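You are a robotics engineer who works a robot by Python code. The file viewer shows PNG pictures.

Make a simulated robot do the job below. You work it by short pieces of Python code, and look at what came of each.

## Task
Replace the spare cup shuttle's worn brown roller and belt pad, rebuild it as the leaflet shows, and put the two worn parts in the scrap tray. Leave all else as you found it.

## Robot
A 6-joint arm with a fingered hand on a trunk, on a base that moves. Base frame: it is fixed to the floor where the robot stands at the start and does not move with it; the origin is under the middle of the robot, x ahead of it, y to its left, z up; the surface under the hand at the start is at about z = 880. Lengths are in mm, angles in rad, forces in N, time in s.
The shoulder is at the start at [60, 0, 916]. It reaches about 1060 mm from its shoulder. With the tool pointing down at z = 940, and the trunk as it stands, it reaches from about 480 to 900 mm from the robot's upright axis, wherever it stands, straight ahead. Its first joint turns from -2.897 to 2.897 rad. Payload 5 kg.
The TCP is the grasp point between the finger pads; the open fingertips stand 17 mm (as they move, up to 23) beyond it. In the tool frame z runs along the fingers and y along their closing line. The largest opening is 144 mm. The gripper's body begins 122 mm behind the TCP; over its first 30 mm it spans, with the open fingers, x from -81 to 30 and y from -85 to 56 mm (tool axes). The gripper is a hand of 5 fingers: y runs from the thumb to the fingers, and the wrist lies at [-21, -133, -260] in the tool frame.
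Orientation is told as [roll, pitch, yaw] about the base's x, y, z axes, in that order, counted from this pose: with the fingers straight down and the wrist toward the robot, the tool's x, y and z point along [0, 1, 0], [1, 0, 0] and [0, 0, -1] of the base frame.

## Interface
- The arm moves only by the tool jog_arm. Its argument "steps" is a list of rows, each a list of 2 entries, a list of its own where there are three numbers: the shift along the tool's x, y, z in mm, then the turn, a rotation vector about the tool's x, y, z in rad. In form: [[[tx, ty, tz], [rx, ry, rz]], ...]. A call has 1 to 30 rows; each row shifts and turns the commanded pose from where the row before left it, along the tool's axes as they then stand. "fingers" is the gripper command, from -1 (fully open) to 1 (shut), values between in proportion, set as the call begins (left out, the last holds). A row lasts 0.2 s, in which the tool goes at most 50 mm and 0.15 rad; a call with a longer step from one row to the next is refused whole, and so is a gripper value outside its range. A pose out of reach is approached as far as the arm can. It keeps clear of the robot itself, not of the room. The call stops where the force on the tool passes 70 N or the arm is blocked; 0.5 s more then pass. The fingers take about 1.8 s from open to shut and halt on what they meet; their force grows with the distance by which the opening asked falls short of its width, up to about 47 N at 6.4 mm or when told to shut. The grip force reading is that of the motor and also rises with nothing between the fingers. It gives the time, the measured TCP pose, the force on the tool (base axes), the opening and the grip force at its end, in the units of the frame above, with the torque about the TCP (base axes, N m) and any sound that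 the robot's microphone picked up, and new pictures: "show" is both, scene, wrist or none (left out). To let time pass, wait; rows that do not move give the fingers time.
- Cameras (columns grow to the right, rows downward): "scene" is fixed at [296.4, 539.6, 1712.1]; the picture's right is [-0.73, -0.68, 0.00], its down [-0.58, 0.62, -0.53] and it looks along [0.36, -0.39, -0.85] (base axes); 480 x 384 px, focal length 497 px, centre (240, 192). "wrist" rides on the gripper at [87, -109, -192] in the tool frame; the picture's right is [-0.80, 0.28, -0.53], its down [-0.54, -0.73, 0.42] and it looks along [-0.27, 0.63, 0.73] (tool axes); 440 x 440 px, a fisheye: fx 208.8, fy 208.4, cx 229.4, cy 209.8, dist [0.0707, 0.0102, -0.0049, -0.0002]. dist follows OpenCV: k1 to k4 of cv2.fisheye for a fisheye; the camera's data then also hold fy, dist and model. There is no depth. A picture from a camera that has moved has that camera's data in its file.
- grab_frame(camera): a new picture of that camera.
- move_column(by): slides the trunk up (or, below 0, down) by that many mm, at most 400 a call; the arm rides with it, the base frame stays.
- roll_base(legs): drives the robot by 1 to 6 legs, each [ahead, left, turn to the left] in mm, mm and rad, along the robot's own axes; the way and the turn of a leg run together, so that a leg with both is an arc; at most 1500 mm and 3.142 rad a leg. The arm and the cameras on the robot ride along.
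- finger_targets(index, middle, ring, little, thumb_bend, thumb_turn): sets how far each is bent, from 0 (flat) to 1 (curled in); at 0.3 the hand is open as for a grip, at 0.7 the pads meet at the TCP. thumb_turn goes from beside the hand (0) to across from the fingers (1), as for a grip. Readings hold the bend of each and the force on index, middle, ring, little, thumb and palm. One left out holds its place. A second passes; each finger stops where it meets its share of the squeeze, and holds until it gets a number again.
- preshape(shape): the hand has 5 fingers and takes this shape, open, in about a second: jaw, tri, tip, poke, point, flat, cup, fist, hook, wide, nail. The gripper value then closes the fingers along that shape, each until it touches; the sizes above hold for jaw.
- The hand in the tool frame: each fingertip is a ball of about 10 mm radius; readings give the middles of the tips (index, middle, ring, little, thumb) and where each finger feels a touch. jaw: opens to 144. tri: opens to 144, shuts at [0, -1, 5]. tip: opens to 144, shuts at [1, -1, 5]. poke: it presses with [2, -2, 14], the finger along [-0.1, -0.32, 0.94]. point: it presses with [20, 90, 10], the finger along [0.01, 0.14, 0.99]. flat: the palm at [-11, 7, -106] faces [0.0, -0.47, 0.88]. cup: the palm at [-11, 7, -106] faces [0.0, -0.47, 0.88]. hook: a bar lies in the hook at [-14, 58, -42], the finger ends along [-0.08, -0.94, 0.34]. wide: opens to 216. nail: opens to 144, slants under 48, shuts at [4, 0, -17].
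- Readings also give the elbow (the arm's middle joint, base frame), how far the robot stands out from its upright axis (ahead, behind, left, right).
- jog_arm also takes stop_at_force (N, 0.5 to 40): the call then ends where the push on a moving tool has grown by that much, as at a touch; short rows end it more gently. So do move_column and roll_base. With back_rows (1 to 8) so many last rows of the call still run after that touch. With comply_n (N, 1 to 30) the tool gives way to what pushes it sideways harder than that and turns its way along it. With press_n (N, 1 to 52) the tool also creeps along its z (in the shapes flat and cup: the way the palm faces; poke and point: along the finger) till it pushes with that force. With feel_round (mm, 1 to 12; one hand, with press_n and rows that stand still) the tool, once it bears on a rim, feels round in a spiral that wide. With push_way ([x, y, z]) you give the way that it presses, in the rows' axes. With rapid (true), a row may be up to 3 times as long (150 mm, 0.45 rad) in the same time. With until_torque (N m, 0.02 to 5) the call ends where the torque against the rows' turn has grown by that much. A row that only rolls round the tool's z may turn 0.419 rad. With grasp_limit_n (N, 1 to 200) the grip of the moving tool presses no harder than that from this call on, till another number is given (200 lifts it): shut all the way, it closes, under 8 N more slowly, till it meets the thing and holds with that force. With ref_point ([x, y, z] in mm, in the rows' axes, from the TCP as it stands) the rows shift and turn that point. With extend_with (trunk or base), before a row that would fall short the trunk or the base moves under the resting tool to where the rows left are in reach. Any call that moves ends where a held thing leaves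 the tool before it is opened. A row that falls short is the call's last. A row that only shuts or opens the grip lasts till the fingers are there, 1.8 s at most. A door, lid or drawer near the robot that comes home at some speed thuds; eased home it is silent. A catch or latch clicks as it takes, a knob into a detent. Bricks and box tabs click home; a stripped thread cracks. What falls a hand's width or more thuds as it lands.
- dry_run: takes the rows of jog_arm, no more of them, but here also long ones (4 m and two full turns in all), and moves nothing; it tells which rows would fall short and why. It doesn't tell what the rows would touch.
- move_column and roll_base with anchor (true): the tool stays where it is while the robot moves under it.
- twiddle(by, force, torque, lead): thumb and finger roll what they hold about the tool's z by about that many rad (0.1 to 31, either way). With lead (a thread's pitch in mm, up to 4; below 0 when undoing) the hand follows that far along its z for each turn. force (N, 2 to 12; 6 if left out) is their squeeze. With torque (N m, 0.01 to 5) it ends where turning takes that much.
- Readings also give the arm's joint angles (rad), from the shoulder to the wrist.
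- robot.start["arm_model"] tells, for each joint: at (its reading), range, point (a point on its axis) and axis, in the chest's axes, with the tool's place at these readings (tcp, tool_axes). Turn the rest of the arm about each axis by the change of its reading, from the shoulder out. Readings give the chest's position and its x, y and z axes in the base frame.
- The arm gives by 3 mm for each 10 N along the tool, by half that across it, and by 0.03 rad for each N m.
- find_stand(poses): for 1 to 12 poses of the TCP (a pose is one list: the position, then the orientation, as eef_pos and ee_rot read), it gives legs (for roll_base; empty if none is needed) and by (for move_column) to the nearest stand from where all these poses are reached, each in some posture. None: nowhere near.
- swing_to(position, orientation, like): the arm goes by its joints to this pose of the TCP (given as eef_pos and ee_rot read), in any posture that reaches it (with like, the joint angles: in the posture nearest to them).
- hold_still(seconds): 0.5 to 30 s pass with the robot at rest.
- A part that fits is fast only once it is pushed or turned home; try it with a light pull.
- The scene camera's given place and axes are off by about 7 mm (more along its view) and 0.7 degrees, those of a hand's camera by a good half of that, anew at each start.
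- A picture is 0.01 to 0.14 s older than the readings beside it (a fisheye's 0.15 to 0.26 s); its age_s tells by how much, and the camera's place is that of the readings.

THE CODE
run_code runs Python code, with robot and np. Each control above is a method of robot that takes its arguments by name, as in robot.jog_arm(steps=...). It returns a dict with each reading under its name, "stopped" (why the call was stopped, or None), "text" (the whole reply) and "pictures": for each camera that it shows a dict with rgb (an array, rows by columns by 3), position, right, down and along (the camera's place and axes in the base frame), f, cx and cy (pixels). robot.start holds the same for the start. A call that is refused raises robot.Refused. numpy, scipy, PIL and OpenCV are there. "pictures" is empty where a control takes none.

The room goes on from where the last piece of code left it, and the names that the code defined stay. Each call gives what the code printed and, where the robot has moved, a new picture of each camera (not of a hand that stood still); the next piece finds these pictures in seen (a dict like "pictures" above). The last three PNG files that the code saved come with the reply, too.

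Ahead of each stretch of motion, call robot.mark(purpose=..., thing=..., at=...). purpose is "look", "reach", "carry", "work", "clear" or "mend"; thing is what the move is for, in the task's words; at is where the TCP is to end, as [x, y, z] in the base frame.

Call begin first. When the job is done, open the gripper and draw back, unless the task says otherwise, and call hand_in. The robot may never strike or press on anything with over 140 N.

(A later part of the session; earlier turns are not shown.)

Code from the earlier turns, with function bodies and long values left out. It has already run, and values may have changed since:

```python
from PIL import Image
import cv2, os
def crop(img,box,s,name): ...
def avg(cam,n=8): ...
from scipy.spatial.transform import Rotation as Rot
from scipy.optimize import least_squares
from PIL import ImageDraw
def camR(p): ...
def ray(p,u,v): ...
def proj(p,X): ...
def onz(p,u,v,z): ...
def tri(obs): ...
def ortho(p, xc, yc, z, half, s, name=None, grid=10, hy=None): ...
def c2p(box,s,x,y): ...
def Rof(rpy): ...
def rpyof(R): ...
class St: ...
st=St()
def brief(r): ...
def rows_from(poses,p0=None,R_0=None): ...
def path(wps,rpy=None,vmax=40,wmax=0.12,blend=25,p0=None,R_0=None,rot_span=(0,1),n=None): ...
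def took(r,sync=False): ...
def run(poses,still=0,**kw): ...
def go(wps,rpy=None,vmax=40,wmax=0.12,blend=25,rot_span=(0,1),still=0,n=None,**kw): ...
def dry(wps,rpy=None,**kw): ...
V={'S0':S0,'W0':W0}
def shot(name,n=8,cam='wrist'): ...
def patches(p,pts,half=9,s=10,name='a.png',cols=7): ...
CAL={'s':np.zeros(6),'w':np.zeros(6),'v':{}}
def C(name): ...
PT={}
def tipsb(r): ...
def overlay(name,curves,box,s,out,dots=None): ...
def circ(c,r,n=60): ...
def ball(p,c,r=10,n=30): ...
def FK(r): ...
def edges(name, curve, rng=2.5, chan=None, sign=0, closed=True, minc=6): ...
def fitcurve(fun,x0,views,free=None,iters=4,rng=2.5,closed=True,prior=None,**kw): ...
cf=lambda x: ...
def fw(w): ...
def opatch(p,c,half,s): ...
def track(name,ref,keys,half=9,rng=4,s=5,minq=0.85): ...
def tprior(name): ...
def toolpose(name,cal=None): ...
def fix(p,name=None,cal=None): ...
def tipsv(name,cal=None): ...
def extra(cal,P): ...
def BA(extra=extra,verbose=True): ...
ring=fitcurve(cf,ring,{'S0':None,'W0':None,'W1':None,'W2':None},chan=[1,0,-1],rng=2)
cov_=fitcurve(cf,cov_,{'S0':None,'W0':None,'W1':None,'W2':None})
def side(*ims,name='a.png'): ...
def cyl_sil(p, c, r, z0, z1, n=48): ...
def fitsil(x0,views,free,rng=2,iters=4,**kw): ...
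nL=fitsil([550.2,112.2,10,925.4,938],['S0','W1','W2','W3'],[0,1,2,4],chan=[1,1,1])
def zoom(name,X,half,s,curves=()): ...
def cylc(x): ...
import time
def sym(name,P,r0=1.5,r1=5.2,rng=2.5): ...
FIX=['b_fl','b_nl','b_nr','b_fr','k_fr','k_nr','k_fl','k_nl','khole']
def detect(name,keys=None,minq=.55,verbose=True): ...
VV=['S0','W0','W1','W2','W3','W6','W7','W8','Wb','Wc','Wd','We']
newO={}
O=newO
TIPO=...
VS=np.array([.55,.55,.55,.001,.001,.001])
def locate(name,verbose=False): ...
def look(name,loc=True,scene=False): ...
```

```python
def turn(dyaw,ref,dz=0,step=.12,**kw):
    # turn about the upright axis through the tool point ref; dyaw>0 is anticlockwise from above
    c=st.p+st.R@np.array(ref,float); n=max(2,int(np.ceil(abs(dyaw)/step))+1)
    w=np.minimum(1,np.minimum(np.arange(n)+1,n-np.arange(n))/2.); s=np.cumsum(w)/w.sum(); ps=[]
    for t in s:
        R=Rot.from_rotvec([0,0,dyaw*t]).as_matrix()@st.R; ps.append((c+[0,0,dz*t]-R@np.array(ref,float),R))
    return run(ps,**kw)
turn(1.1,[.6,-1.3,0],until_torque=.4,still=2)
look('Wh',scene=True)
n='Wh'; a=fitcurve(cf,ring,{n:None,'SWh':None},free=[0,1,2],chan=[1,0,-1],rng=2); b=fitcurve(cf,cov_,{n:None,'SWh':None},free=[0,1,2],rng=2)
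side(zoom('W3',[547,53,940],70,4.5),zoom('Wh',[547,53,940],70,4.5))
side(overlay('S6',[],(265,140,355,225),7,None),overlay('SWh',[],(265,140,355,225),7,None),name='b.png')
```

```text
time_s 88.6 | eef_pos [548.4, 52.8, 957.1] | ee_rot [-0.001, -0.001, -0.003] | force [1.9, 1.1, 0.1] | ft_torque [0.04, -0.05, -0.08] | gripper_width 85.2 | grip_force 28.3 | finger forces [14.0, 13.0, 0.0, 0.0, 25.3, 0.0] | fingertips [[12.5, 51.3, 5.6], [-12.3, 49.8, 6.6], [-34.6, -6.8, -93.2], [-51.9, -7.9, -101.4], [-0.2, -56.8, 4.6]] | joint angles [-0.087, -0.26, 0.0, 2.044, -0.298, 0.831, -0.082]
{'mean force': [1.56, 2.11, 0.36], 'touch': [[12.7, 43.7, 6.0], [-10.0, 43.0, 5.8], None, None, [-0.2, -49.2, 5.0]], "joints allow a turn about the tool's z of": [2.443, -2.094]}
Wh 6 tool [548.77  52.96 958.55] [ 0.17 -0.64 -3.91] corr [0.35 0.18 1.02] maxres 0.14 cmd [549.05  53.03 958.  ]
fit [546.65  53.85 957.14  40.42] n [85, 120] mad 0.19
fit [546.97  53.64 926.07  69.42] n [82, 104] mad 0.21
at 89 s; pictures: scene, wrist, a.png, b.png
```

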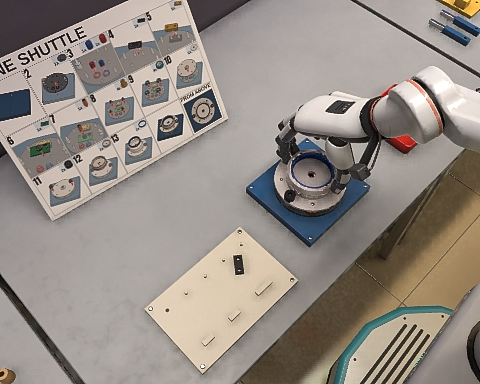

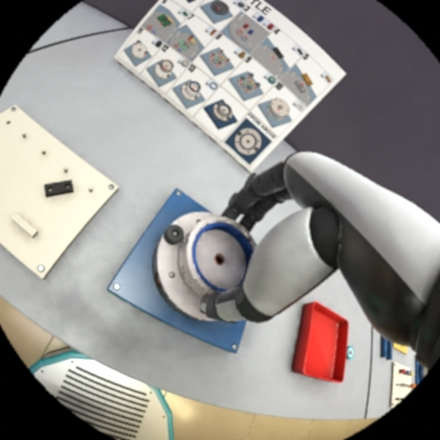

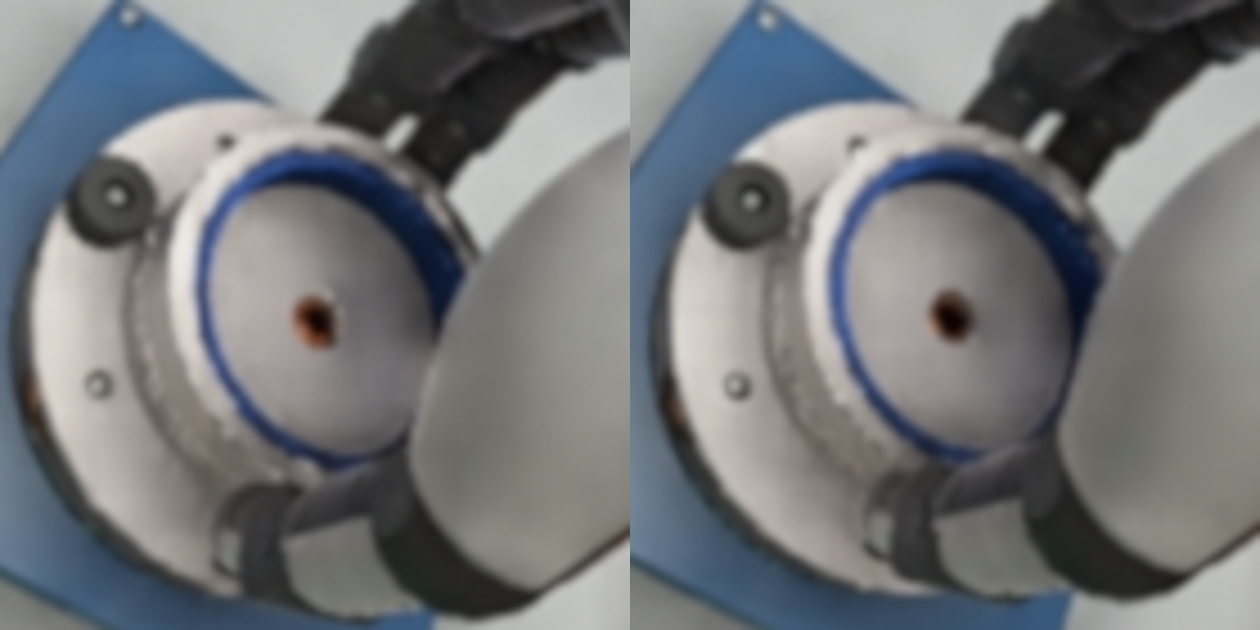

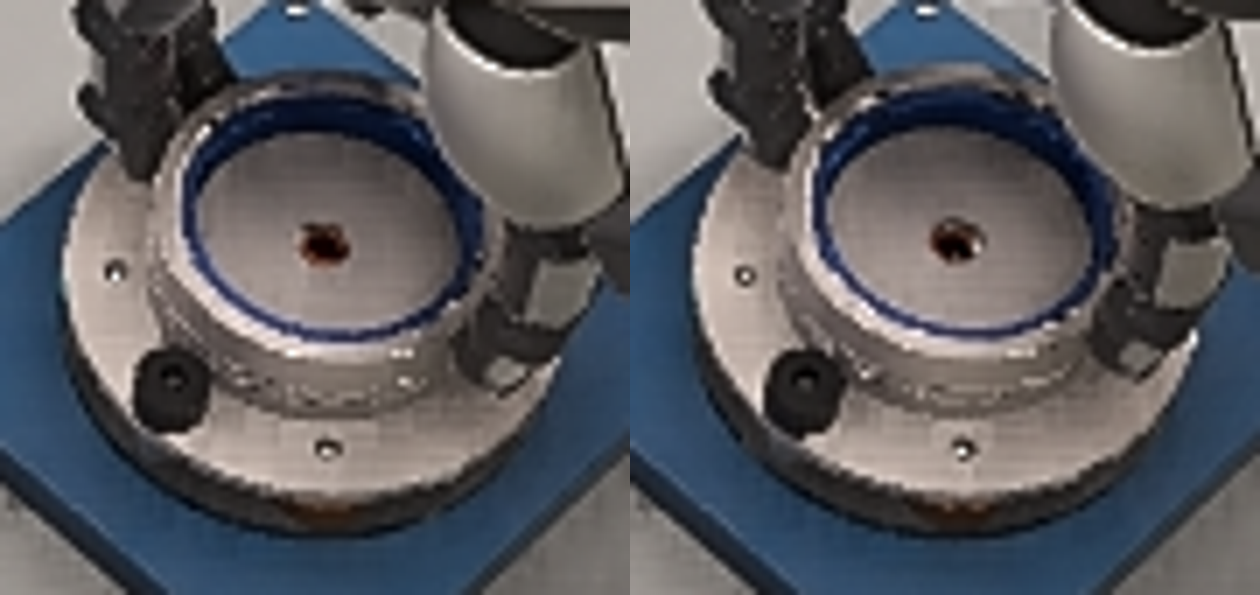

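```python
turn(1.7,[.6,-1.6,0],dz=2.6,until_torque=.4,still=2)
look('Wi',scene=True)
n='Wi'; a=fitcurve(cf,np.array(ring)+[0,0,5,0],{n:None,'SWi':None},free=[0,1,2],chan=[1,0,-1],rng=2); b=fitcurve(cf,cov_,{n:None,'SWi':None},free=[0,1,2],rng=2)
side(zoom('Wh',[547,53,940],70,4.5),zoom('Wi',[547,53,940],70,4.5))
side(overlay('SWh',[],(265,140,355,225),7,None),overlay('SWi',[],(265,140,355,225),7,None),name='b.png')
```

```text
time_s 92.4 | eef_pos [547.9, 55.2, 962.8] | ee_rot [0.0, -0.004, 1.702] | force [-1.2, 1.0, 1.4] | ft_torque [0.04, 0.02, 0.0] | gripper_width 85.1 | grip_force 27.3 | finger forces [13.8, 13.5, 0.1, 0.1, 26.1, 0.0] | fingertips [[13.3, 49.8, 5.7], [-13.0, 49.8, 6.4], [-34.6, -6.8, -93.2], [-51.9, -7.9, -101.4], [-0.2, -56.8, 4.6]] | joint angles [0.141, 0.234, 0.0, 1.499, -0.016, 1.957, -2.525]
{'mean force': [-1.2, 1.09, 0.86], 'touch': [[12.2, 43.0, 5.6], [-10.8, 42.9, 6.5], None, None, [1.1, -49.5, 5.3]], "joints allow a turn about the tool's z of": [4.014, -0.349], 'heard': 'pop'}
Wi 3 tool [547.79  55.47 961.86] [   0.37   -4.11 1700.55] corr [ 0.26 -0.34 -0.42] maxres 0.58 cmd [547.83  55.29 960.6 ]
fit [547.21  53.06 960.29  40.42] n [83, 57] mad 0.10
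fit [547.09  53.32 925.44  69.42] n [80, 108] mad 0.20
at 92 s; pictures: scene, wrist, a.png, b.png
```

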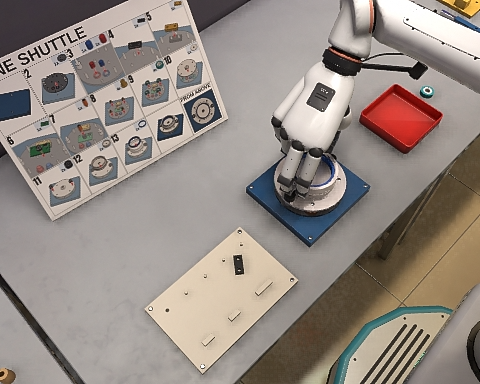

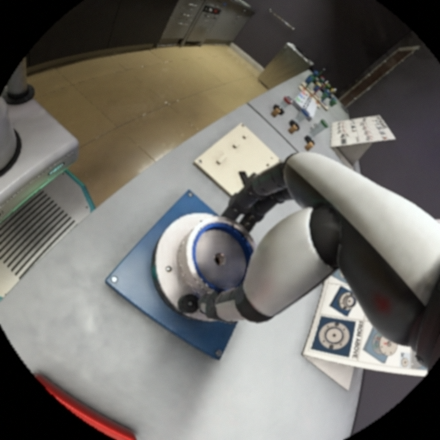

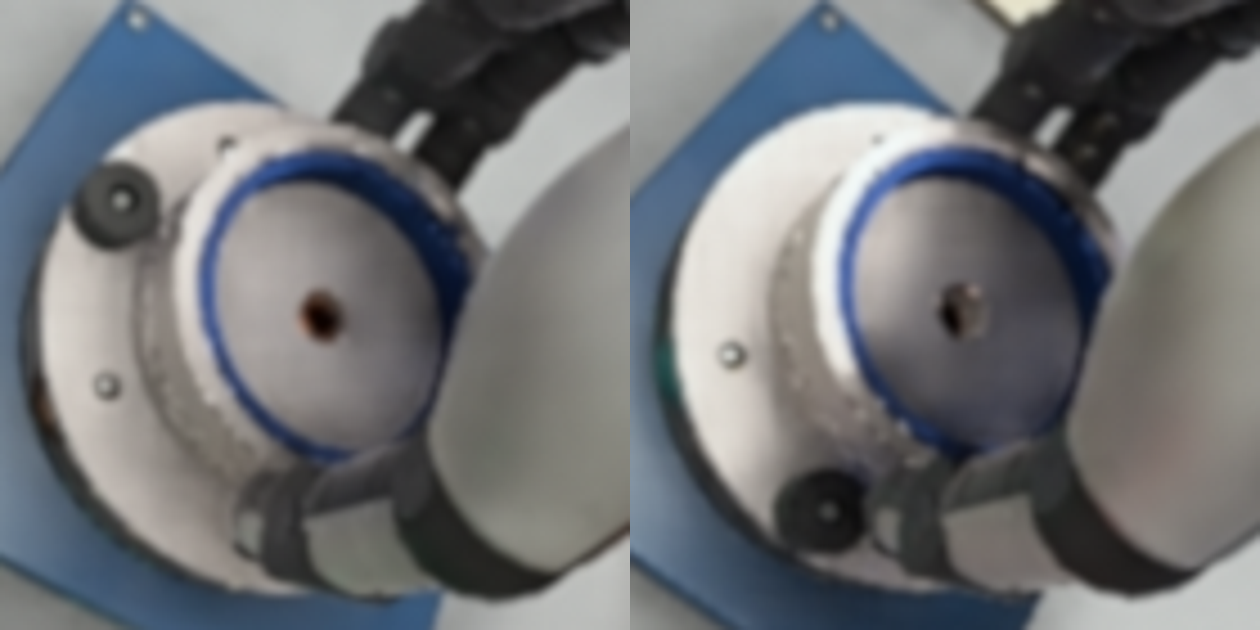

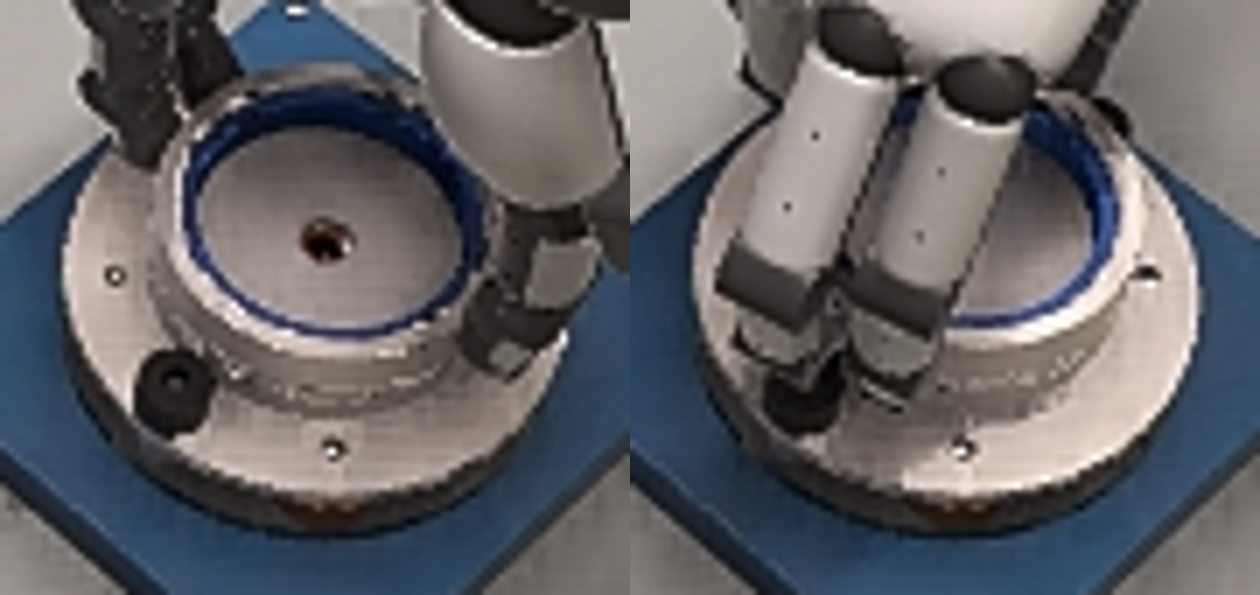

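```python
NEST_OFF=(st.p.copy(),st.R.copy())
robot.mark(purpose='carry',thing='cup nest',at=[685,240,915])
go([st.p+[0,0,12]],n=3,stop_at_force=5.5)
ok=(not st.r['stopped']) and st.r['force'][2]>-5.5
if ok:
    go([[548,55,1000],[685,240,1000],[685,240,924]],[0,0,0],vmax=35,wmax=.14,blend=40,rot_span=(.08,.85))
    look('Wj',scene=True)
    crop(V['SWj']['rgb'],(240,130,380,250),8,'a.png')
```

```text
time_s 94.3 | eef_pos [547.7, 55.7, 972.2] | ee_rot [0.0, -0.002, 1.702] | force [0.2, 1.0, -1.5] | ft_torque [0.01, 0.02, 0.01] | gripper_width 85.1 | grip_force 28.1 | finger forces [13.1, 13.4, 0.0, 0.1, 26.3, 0.1] | fingertips [[13.3, 49.8, 5.7], [-12.6, 50.3, 6.0], [-34.6, -6.8, -93.2], [-51.9, -7.9, -101.4], [-0.2, -56.8, 4.6]] | joint angles [0.141, 0.23, 0.0, 1.48, -0.031, 1.981, -2.524]
{'touch': [[12.9, 43.2, 6.4], [-9.7, 42.1, 6.5], None, None, [0.1, -49.4, 4.9]], "joints allow a turn about the tool's z of": [4.014, -0.349]}
time_s 99.0 | eef_pos [686.3, 239.7, 923.8] | ee_rot [-0.003, 0.002, -0.004] | force [-0.4, -0.7, -1.0] | ft_torque [0.0, -0.03, 0.0] | gripper_width 85.0 | grip_force 27.8 | finger forces [13.1, 13.0, 0.0, 0.0, 25.8, 0.0] | fingertips [[13.3, 49.8, 5.7], [-11.4, 49.2, 6.2], [-34.6, -6.8, -93.2], [-51.9, -7.9, -101.4], [-0.2, -56.8, 4.6]] | joint angles [-0.419, 0.265, 0.0, 1.55, -0.597, 0.885, 0.38]
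{'touch': [[12.1, 43.1, 5.7], [-10.3, 43.4, 6.1], None, None, [1.6, -49.8, 5.1]], "joints allow a turn about the tool's z of": [1.571, -1.92]}
Wj 3 tool [683.98 241.43 923.78] [-2.34  1.97 -2.91] corr [-1.62  1.33 -0.33] maxres 0.14 cmd [685. 240. 924.]
at 99 s; pictures: scene, wrist, a.png
```

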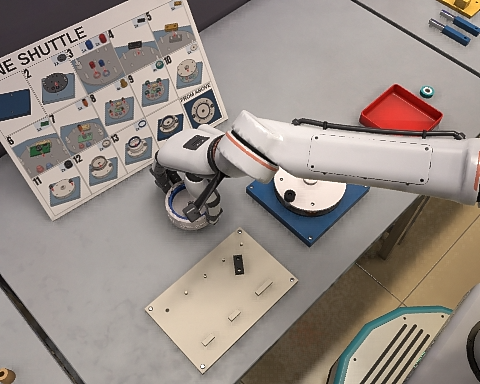

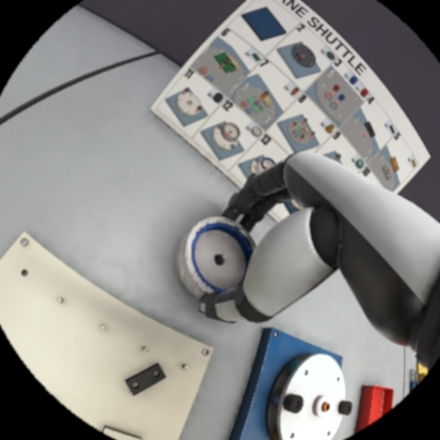

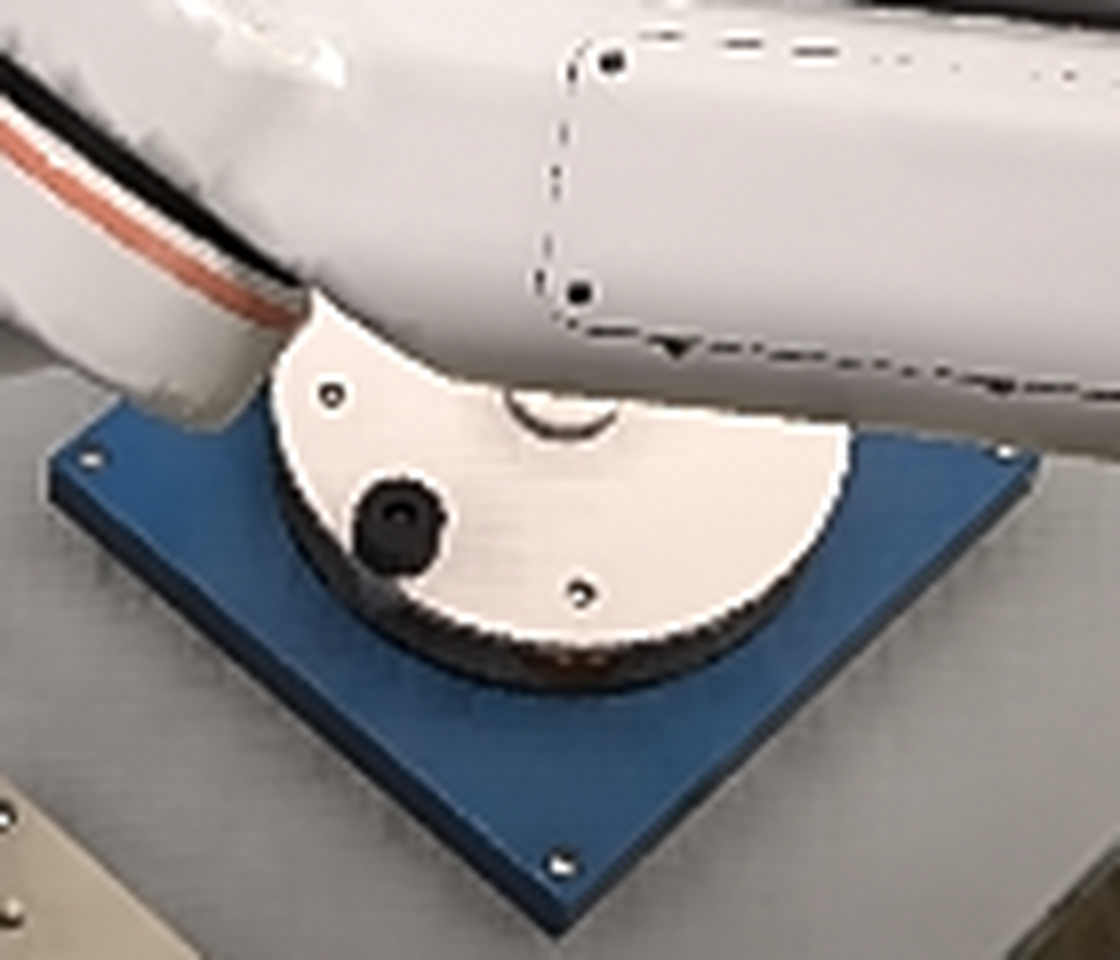

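```python
go([[685,240,909]],n=6,stop_at_force=3)
look('Wk')
NEST_PARK=(st.p.copy(),st.R.copy(),toolpose('Wk'))
def persp(name,X,fov,px,up=(0,0,1)):
    p=C(name); z=np.array(X,float)-p['position']; z/=np.linalg.norm(z); x=np.cross(z,up); x/=np.linalg.norm(x); y=np.cross(z,x)
    g=np.linspace(-1,1,px)*np.tan(fov/2); U,W_=np.meshgrid(g,g); D=z+U[...,None]*x+W_[...,None]*y
    uv=proj(p,p['position']+100*D).astype(np.float32)
    return Image.fromarray(cv2.remap(p['rgb'],uv[...,0],uv[...,1],cv2.INTER_LANCZOS4))
def sharp(im,s=3,a=1.2):
    x=np.array(im).astype(np.float32); return Image.fromarray(np.clip(x+a*(x-cv2.GaussianBlur(x,(0,0),s)),0,255).astype(np.uint8))
sharp(persp('Wk',C('Wk')['position']+300*ray(C('Wk'),290,95),1.25,1300),6).save('a.png')
sharp(persp('Wk',[535,268,895],.45,700,up=(1,0,0)),8).save('b.png')
sharp(persp('Wk',[547,53,925],.5,700),8).save('c.png')
```

```text
time_s 100.9 | eef_pos [684.6, 241.4, 910.6] | ee_rot [-0.003, 0.002, -0.004] | force [-0.1, -0.1, 0.5] | ft_torque [0.02, 0.09, 0.02] | gripper_width 85.0 | grip_force 28.0 | finger forces [13.4, 12.8, 0.1, 0.0, 26.2, 0.0] | fingertips [[13.3, 49.8, 5.7], [-11.4, 49.2, 6.2], [-34.6, -6.8, -93.2], [-51.9, -7.9, -101.4], [-0.2, -56.8, 4.6]] | joint angles [-0.419, 0.271, 0.0, 1.578, -0.599, 0.85, 0.407]
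STOPPED: stopped in row 6: the force on the tool changed by as much as was asked; the commanded pose now lies on the row's line, as far along as the tool got
{'touch': [[12.4, 42.5, 5.8], [-9.8, 42.9, 6.1], None, None, [1.5, -49.0, 4.5]], "joints allow a turn about the tool's z of": [1.571, -2.094], 'stopped in row 6': "the force on the tool changed by as much as was asked; the commanded pose now lies on the row's line, as far along as the tool got"}
Wk 4 tool [683.49 241.42 910.32] [-2.05  2.15 -2.86] corr [-0.93  0.52 -0.16] maxres 1.34 cmd [684.6 241.4 910.6]
at 101 s; pictures: scene, wrist, a.png, b.png, c.png
```

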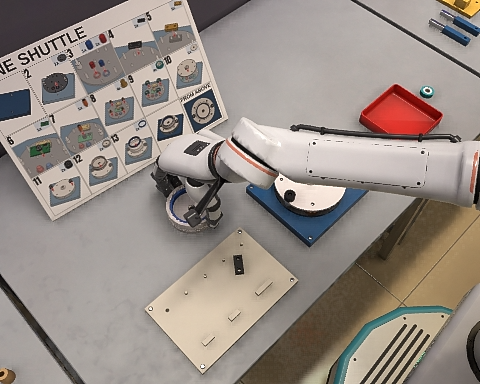

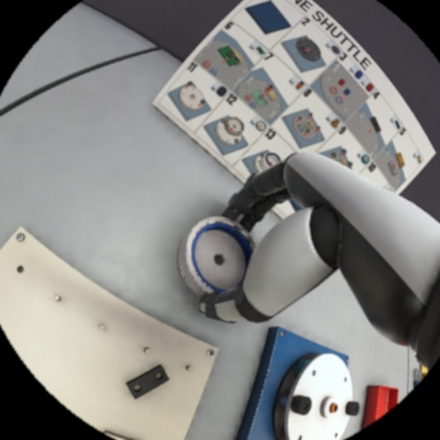

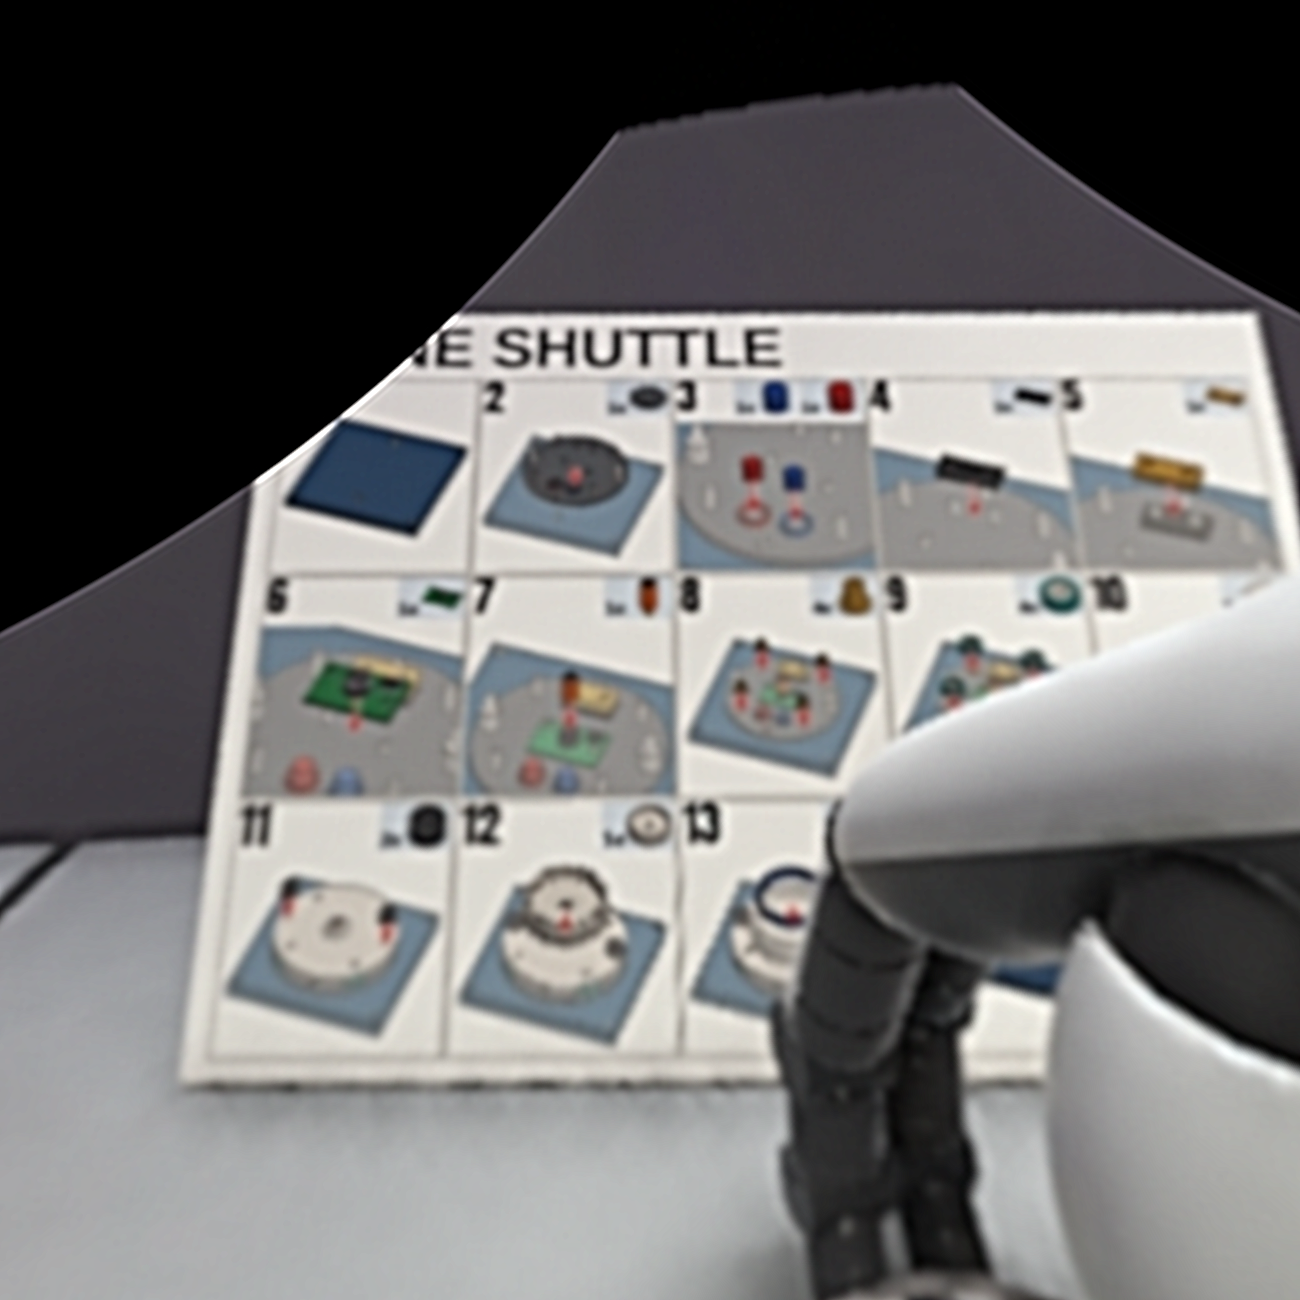

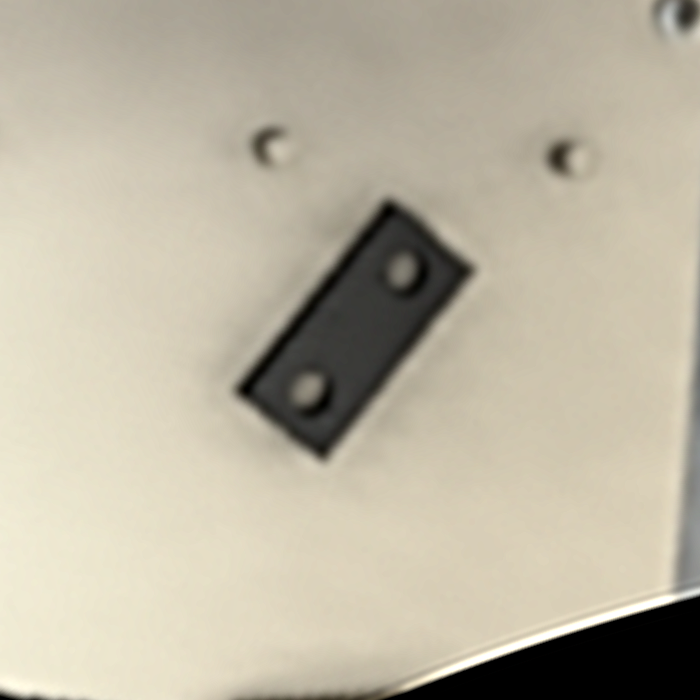

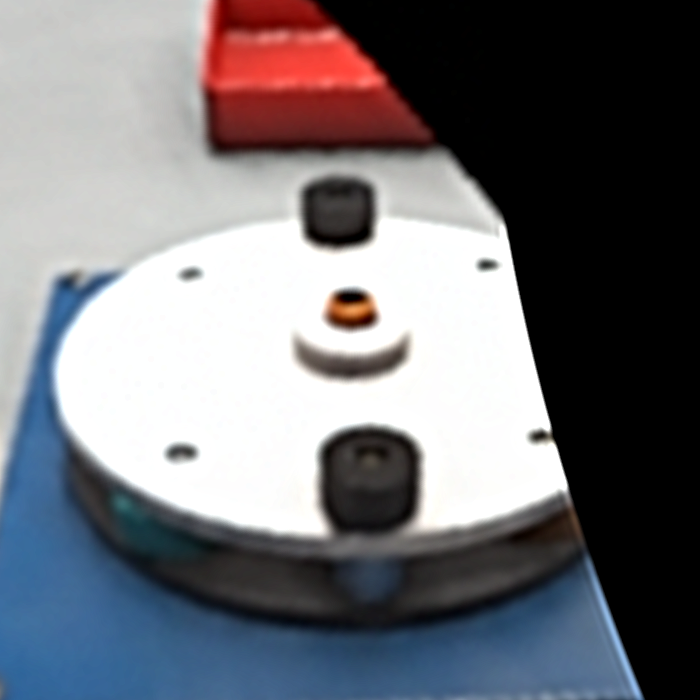

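```python
def plane(name,o,ex,ey,xr,yr,s,grid=10):
    p=C(name); a=np.arange(xr[0],xr[1],1/s); b=np.arange(yr[0],yr[1],1/s); A,B=np.meshgrid(a,b)
    uv=proj(p,np.array(o)+A[...,None]*np.array(ex)+B[...,None]*np.array(ey)).astype(np.float32)
    im=cv2.remap(p['rgb'],uv[...,0],uv[...,1],cv2.INTER_CUBIC); im=Image.fromarray((255*(im/255.)**.65).astype(np.uint8)); d=ImageDraw.Draw(im)
    for x in np.arange(np.ceil(xr[0]/grid)*grid,xr[1],grid):
        d.text(((x-xr[0])*s-6,2),'%d'%x,fill=(255,255,0))
        for y in np.arange(np.ceil(yr[0]/grid)*grid,yr[1],grid):
            d.ellipse([(x-xr[0])*s-1,(y-yr[0])*s-1,(x-xr[0])*s+1,(y-yr[0])*s+1],fill=(255,0,255)); d.text((2,(y-yr[0])*s-5),'%d'%y,fill=(255,255,0))
    return im
for n,sn,o in(('Wc','Sc','a.png'),):
    t,R=toolpose(n)
    plane(n,t+R[:,0]*3,R[:,1],R[:,2],(-90,90),(-100,20),6).save('a.png'); plane(sn,t+R[:,0]*3,R[:,1],R[:,2],(-90,90),(-100,20),6).save('b.png')
t,R=toolpose('W8'); plane('W8',t,R[:,1],R[:,2],(-90,90),(-100,25),6).save('c.png')
```

```text
at 101 s; pictures: a.png, b.png, c.png
```

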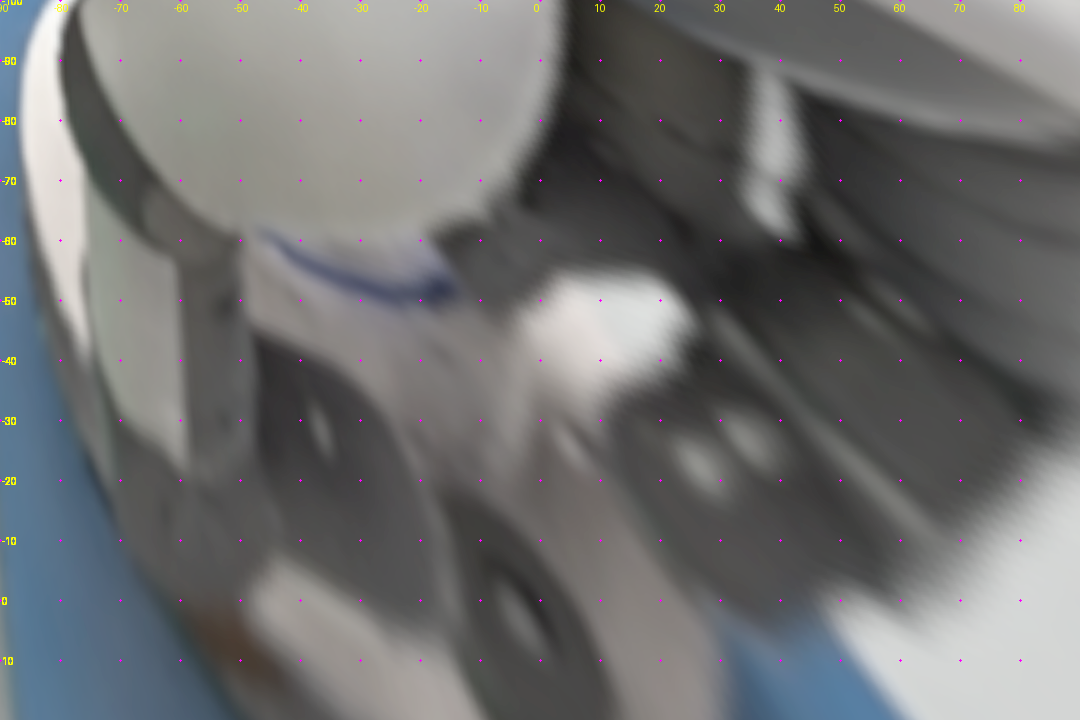

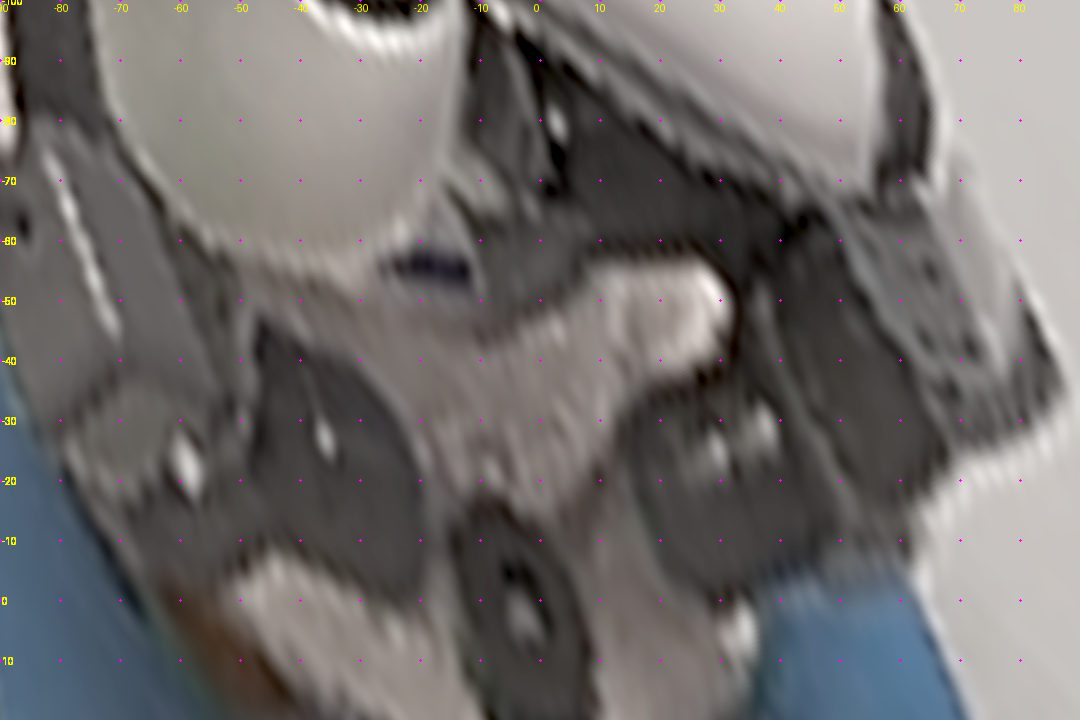

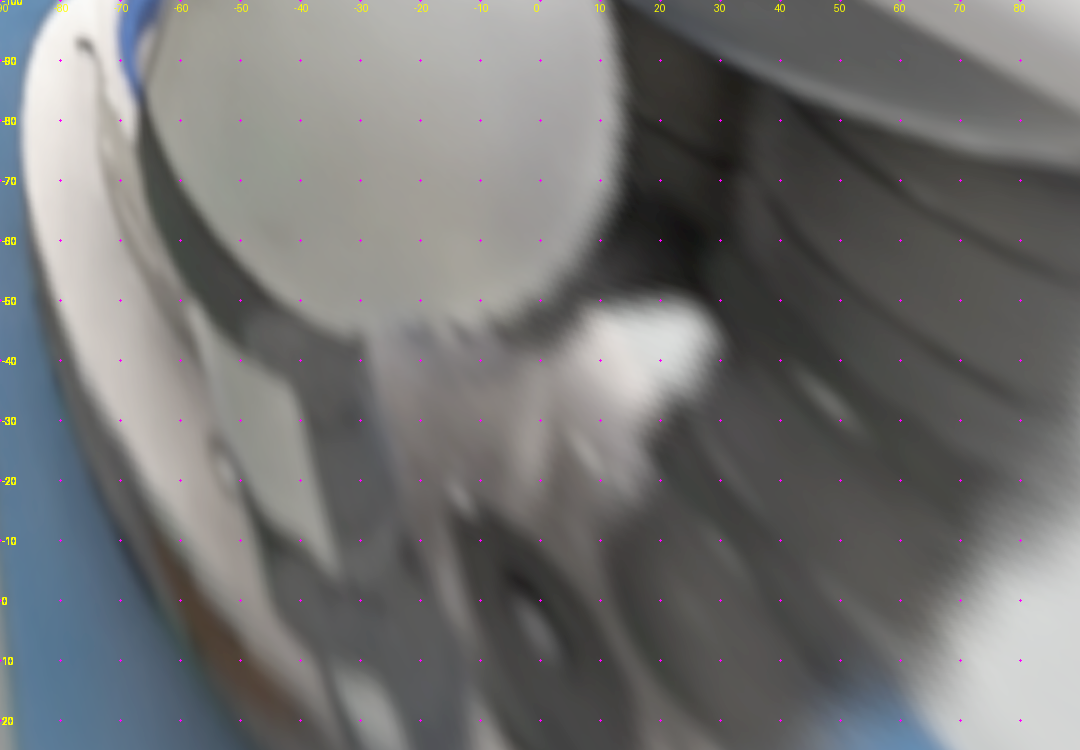

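```python
robot.mark(purpose='clear',thing='cup nest',at=[684,241,950])
run([],still=1,fingers=fw(114))
robot.mark(purpose='reach',thing='left thumb nut',at=[547,112,921])
PIN=np.array([3.0,-1.0,-16.7])   # middle between the tips, shape nail
def tcp_for(xy,yaw,z,ref=None):
    ref=PIN if ref is None else ref; q=np.r_[xy[:2],0]-Rof([0,0,yaw])@np.r_[ref[:2],0]; q[2]=z; return q
q=tcp_for([549.5,112.7],-1.15,968)
go([[684.6,241.4,968],q],[0,0,-1.15],vmax=35,wmax=.14,blend=30,rot_span=(.12,1),fingers=fw(114))
took(robot.preshape(shape='nail'))
go([q+[0,0,-24]],n=7,fingers=fw(32),still=1)
look('Wl',scene=True)
nL2=fitsil(nL,['Wl'],[0,1],chan=[1,1,1]); print(sym('Wl',PT['nutL'],.5,4)[1:]); T=tipsv('Wl'); print(T[[0,4]],T[[0,4]].mean(0))
zoom('Wl',[549,112,935],60,8,cylc(nL2)+[ball(C('Wl'),T[i]) for i in(0,4)]).save('a.png')
```

```text
time_s 102.4 | eef_pos [684.7, 241.6, 910.6] | ee_rot [-0.003, 0.002, -0.004] | force [-0.2, 0.4, 0.3] | ft_torque [-0.01, 0.0, 0.0] | gripper_width 115.7 | grip_force 0.0 | finger forces [0.0, 0.0, 0.0, 0.1, 0.0, 0.0] | fingertips [[13.3, 66.1, 6.0], [-12.0, 67.4, 7.0], [-35.4, -8.1, -81.2], [-51.6, -10.9, -89.7], [0.2, -68.1, 4.1]] | joint angles [-0.421, 0.271, 0.0, 1.576, -0.6, 0.85, 0.408]
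{'mean force': [0.05, -0.06, 0.03], "joints allow a turn about the tool's z of": [1.571, -2.094]}
time_s 105.9 | eef_pos [547.8, 109.1, 966.7] | ee_rot [0.003, 0.0, -1.142] | force [0.1, -0.6, -1.0] | ft_torque [0.02, 0.0, 0.02] | gripper_width 115.7 | grip_force 0.1 | finger forces [0.0, 0.1, 0.0, 0.0, 0.1, 0.0] | fingertips [[13.3, 66.1, 6.0], [-12.0, 67.4, 7.0], [-35.4, -10.6, -79.3], [-51.6, -11.9, -88.4], [0.2, -68.1, 4.1]] | joint angles [-0.49, 0.049, 0.0, 1.714, -1.187, 1.744, 1.201]
{"joints allow a turn about the tool's z of": [1.047, -3.316]}
time_s 106.8 | eef_pos [547.9, 109.3, 966.8] | ee_rot [0.003, 0.0, -1.142] | force [-0.7, 0.2, -0.2] | ft_torque [-0.01, 0.0, -0.03] | gripper_width 137.3 | grip_force 0.1 | finger forces [0.0, 0.1, 0.0, 0.1, 0.1, 0.0] | fingertips [[0.1, 82.2, 4.0], [-13.1, -5.5, -65.1], [-35.4, -10.6, -79.3], [-51.6, -11.9, -88.4], [0.5, -82.7, 2.1]] | joint angles [-0.49, 0.049, 0.0, 1.714, -1.187, 1.745, 1.201]
time_s 108.9 | eef_pos [549.4, 106.6, 940.9] | ee_rot [0.003, 0.0, -1.142] | force [0.6, -0.8, 0.5] | ft_torque [0.0, 0.01, 0.0] | gripper_width 34.8 | grip_force 5.4 | finger forces [0.0, 0.1, 0.0, 0.1, 0.0, 0.1] | fingertips [[2.3, 26.4, -16.3], [-11.8, -5.2, -68.5], [-35.7, -9.9, -79.4], [-51.1, -12.1, -87.4], [2.1, -31.0, -16.2]] | joint angles [-0.489, 0.058, 0.0, 1.763, -1.164, 1.681, 1.262]
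{"joints allow a turn about the tool's z of": [1.222, -3.316]}
Wl 5 tool [548.9  108.19 941.89] [    3.65    -0.04 -1141.72] corr [-0.25  0.19  0.49] maxres 0.51 cmd [547.17 110.56 944.  ]
sil [550.03 111.9   10.02 925.4  937.29] [48] mad 0.10
(np.float64(0.8485687375068665), array([-0.31, -0.57]))
[[561.92  85.12 958.2 ]
 [537.86 137.23 958.1 ]] [549.89 111.17 958.15]
at 109 s; pictures: scene, wrist, a.png
```

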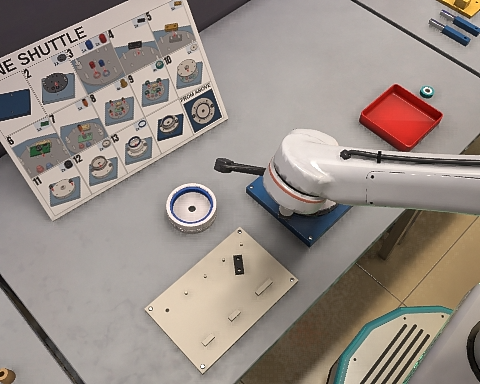

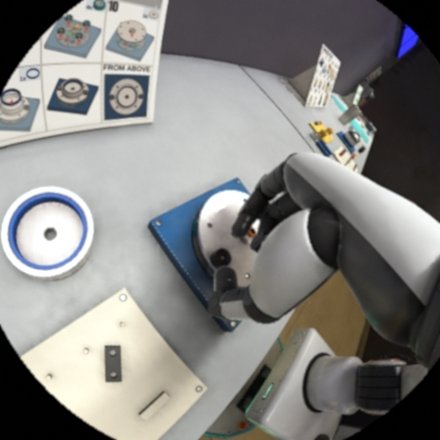

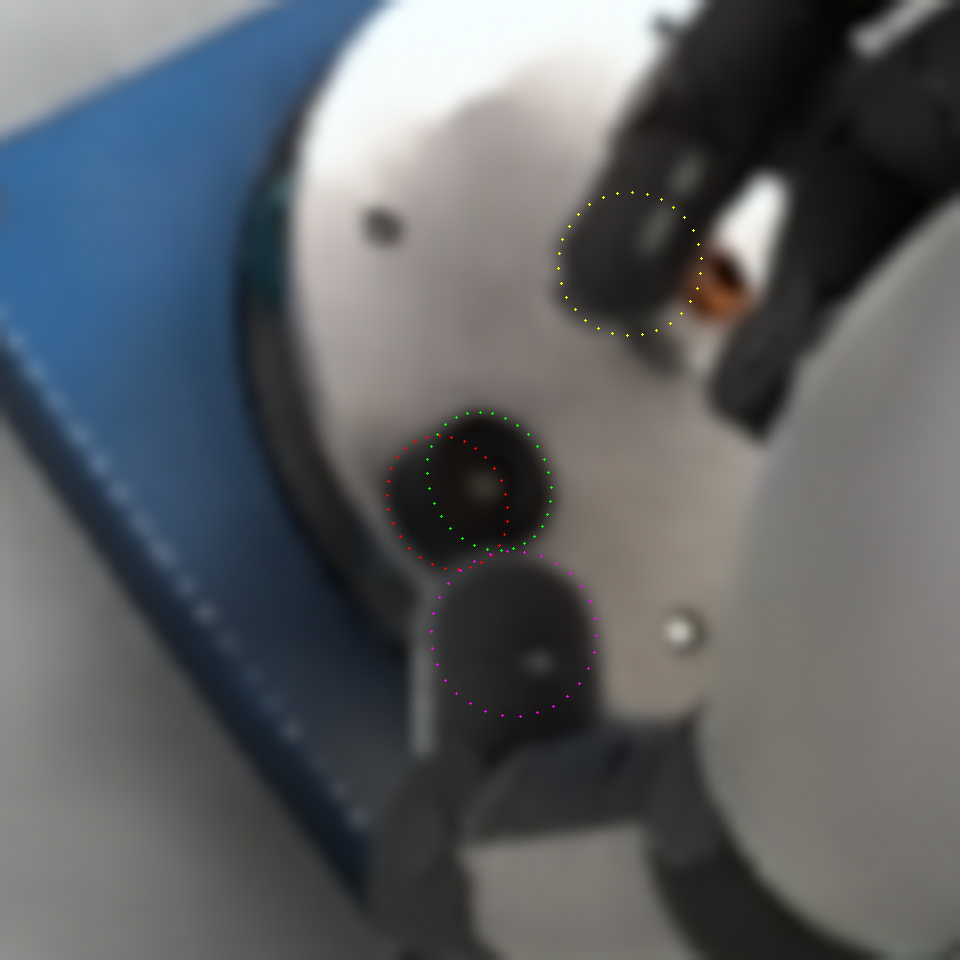

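```python
def resync(name):
    t,R=toolpose(name); st.p=t.copy(); st.R=R.copy()
resync('Wl')
q=tcp_for([549.9,112.2],-1.15,925)
go([q+[0,0,8],q],[0,0,-1.15],n=3,blend=4)
go([q+[0,0,-8]],n=4,stop_at_force=2.5)
look('Wm'); T=tipsv('Wm'); print(T[[0,4]],T[[0,4]].mean(0))
zoom('Wm',[549,112,935],60,8,cylc(nL2)+[ball(C('Wm'),T[i]) for i in(0,4)]).save('a.png')
```

```text
time_s 109.9 | eef_pos [546.3, 110.8, 926.7] | ee_rot [-0.002, 0.007, -1.149] | force [0.6, 0.3, -0.1] | ft_torque [0.01, -0.01, -0.02] | gripper_width 32.1 | grip_force 0.1 | finger forces [0.0, 0.0, 0.0, 0.0, 0.0, 0.0] | fingertips [[2.3, 26.4, -16.3], [-11.5, -5.0, -67.5], [-35.1, -9.8, -77.1], [-52.5, -11.8, -87.3], [1.4, -28.1, -18.6]] | joint angles [-0.49, 0.07, 0.0, 1.785, -1.148, 1.656, 1.299]
{"joints allow a turn about the tool's z of": [1.396, -3.316]}
time_s 111.3 | eef_pos [544.9, 109.1, 921.7] | ee_rot [-0.002, 0.005, -1.149] | force [-0.9, -0.5, 1.8] | ft_torque [-0.03, -0.04, -0.03] | gripper_width 32.3 | grip_force 0.0 | finger forces [1.6, 0.0, 0.1, 0.0, 0.0, 0.1] | fingertips [[2.3, 26.4, -16.3], [-11.5, -5.0, -67.5], [-35.1, -9.8, -77.1], [-52.5, -11.8, -87.3], [3.1, -27.7, -18.2]] | joint angles [-0.49, 0.07, 0.0, 1.799, -1.145, 1.642, 1.314]
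STOPPED: stopped in row 4: the force on the tool changed by as much as was asked; the commanded pose now lies on the row's line, as far along as the tool got
{'touch': [[7.7, 21.1, -5.1], None, None, None, None], "joints allow a turn about the tool's z of": [1.571, -3.316], 'stopped in row 4': "the force on the tool changed by as much as was asked; the commanded pose now lies on the row's line, as far along as the tool got"}
Wm 4 tool [545.89 110.07 921.07] [   -1.49     4.36 -1150.38] corr [ 0.95  0.47 -0.53] maxres 1.08 cmd [544.9 109.1 921.7]
[[558.82  86.85 937.25]
 [537.47 136.56 939.38]] [548.15 111.71 938.32]
at 111 s; pictures: scene, wrist, a.png
```

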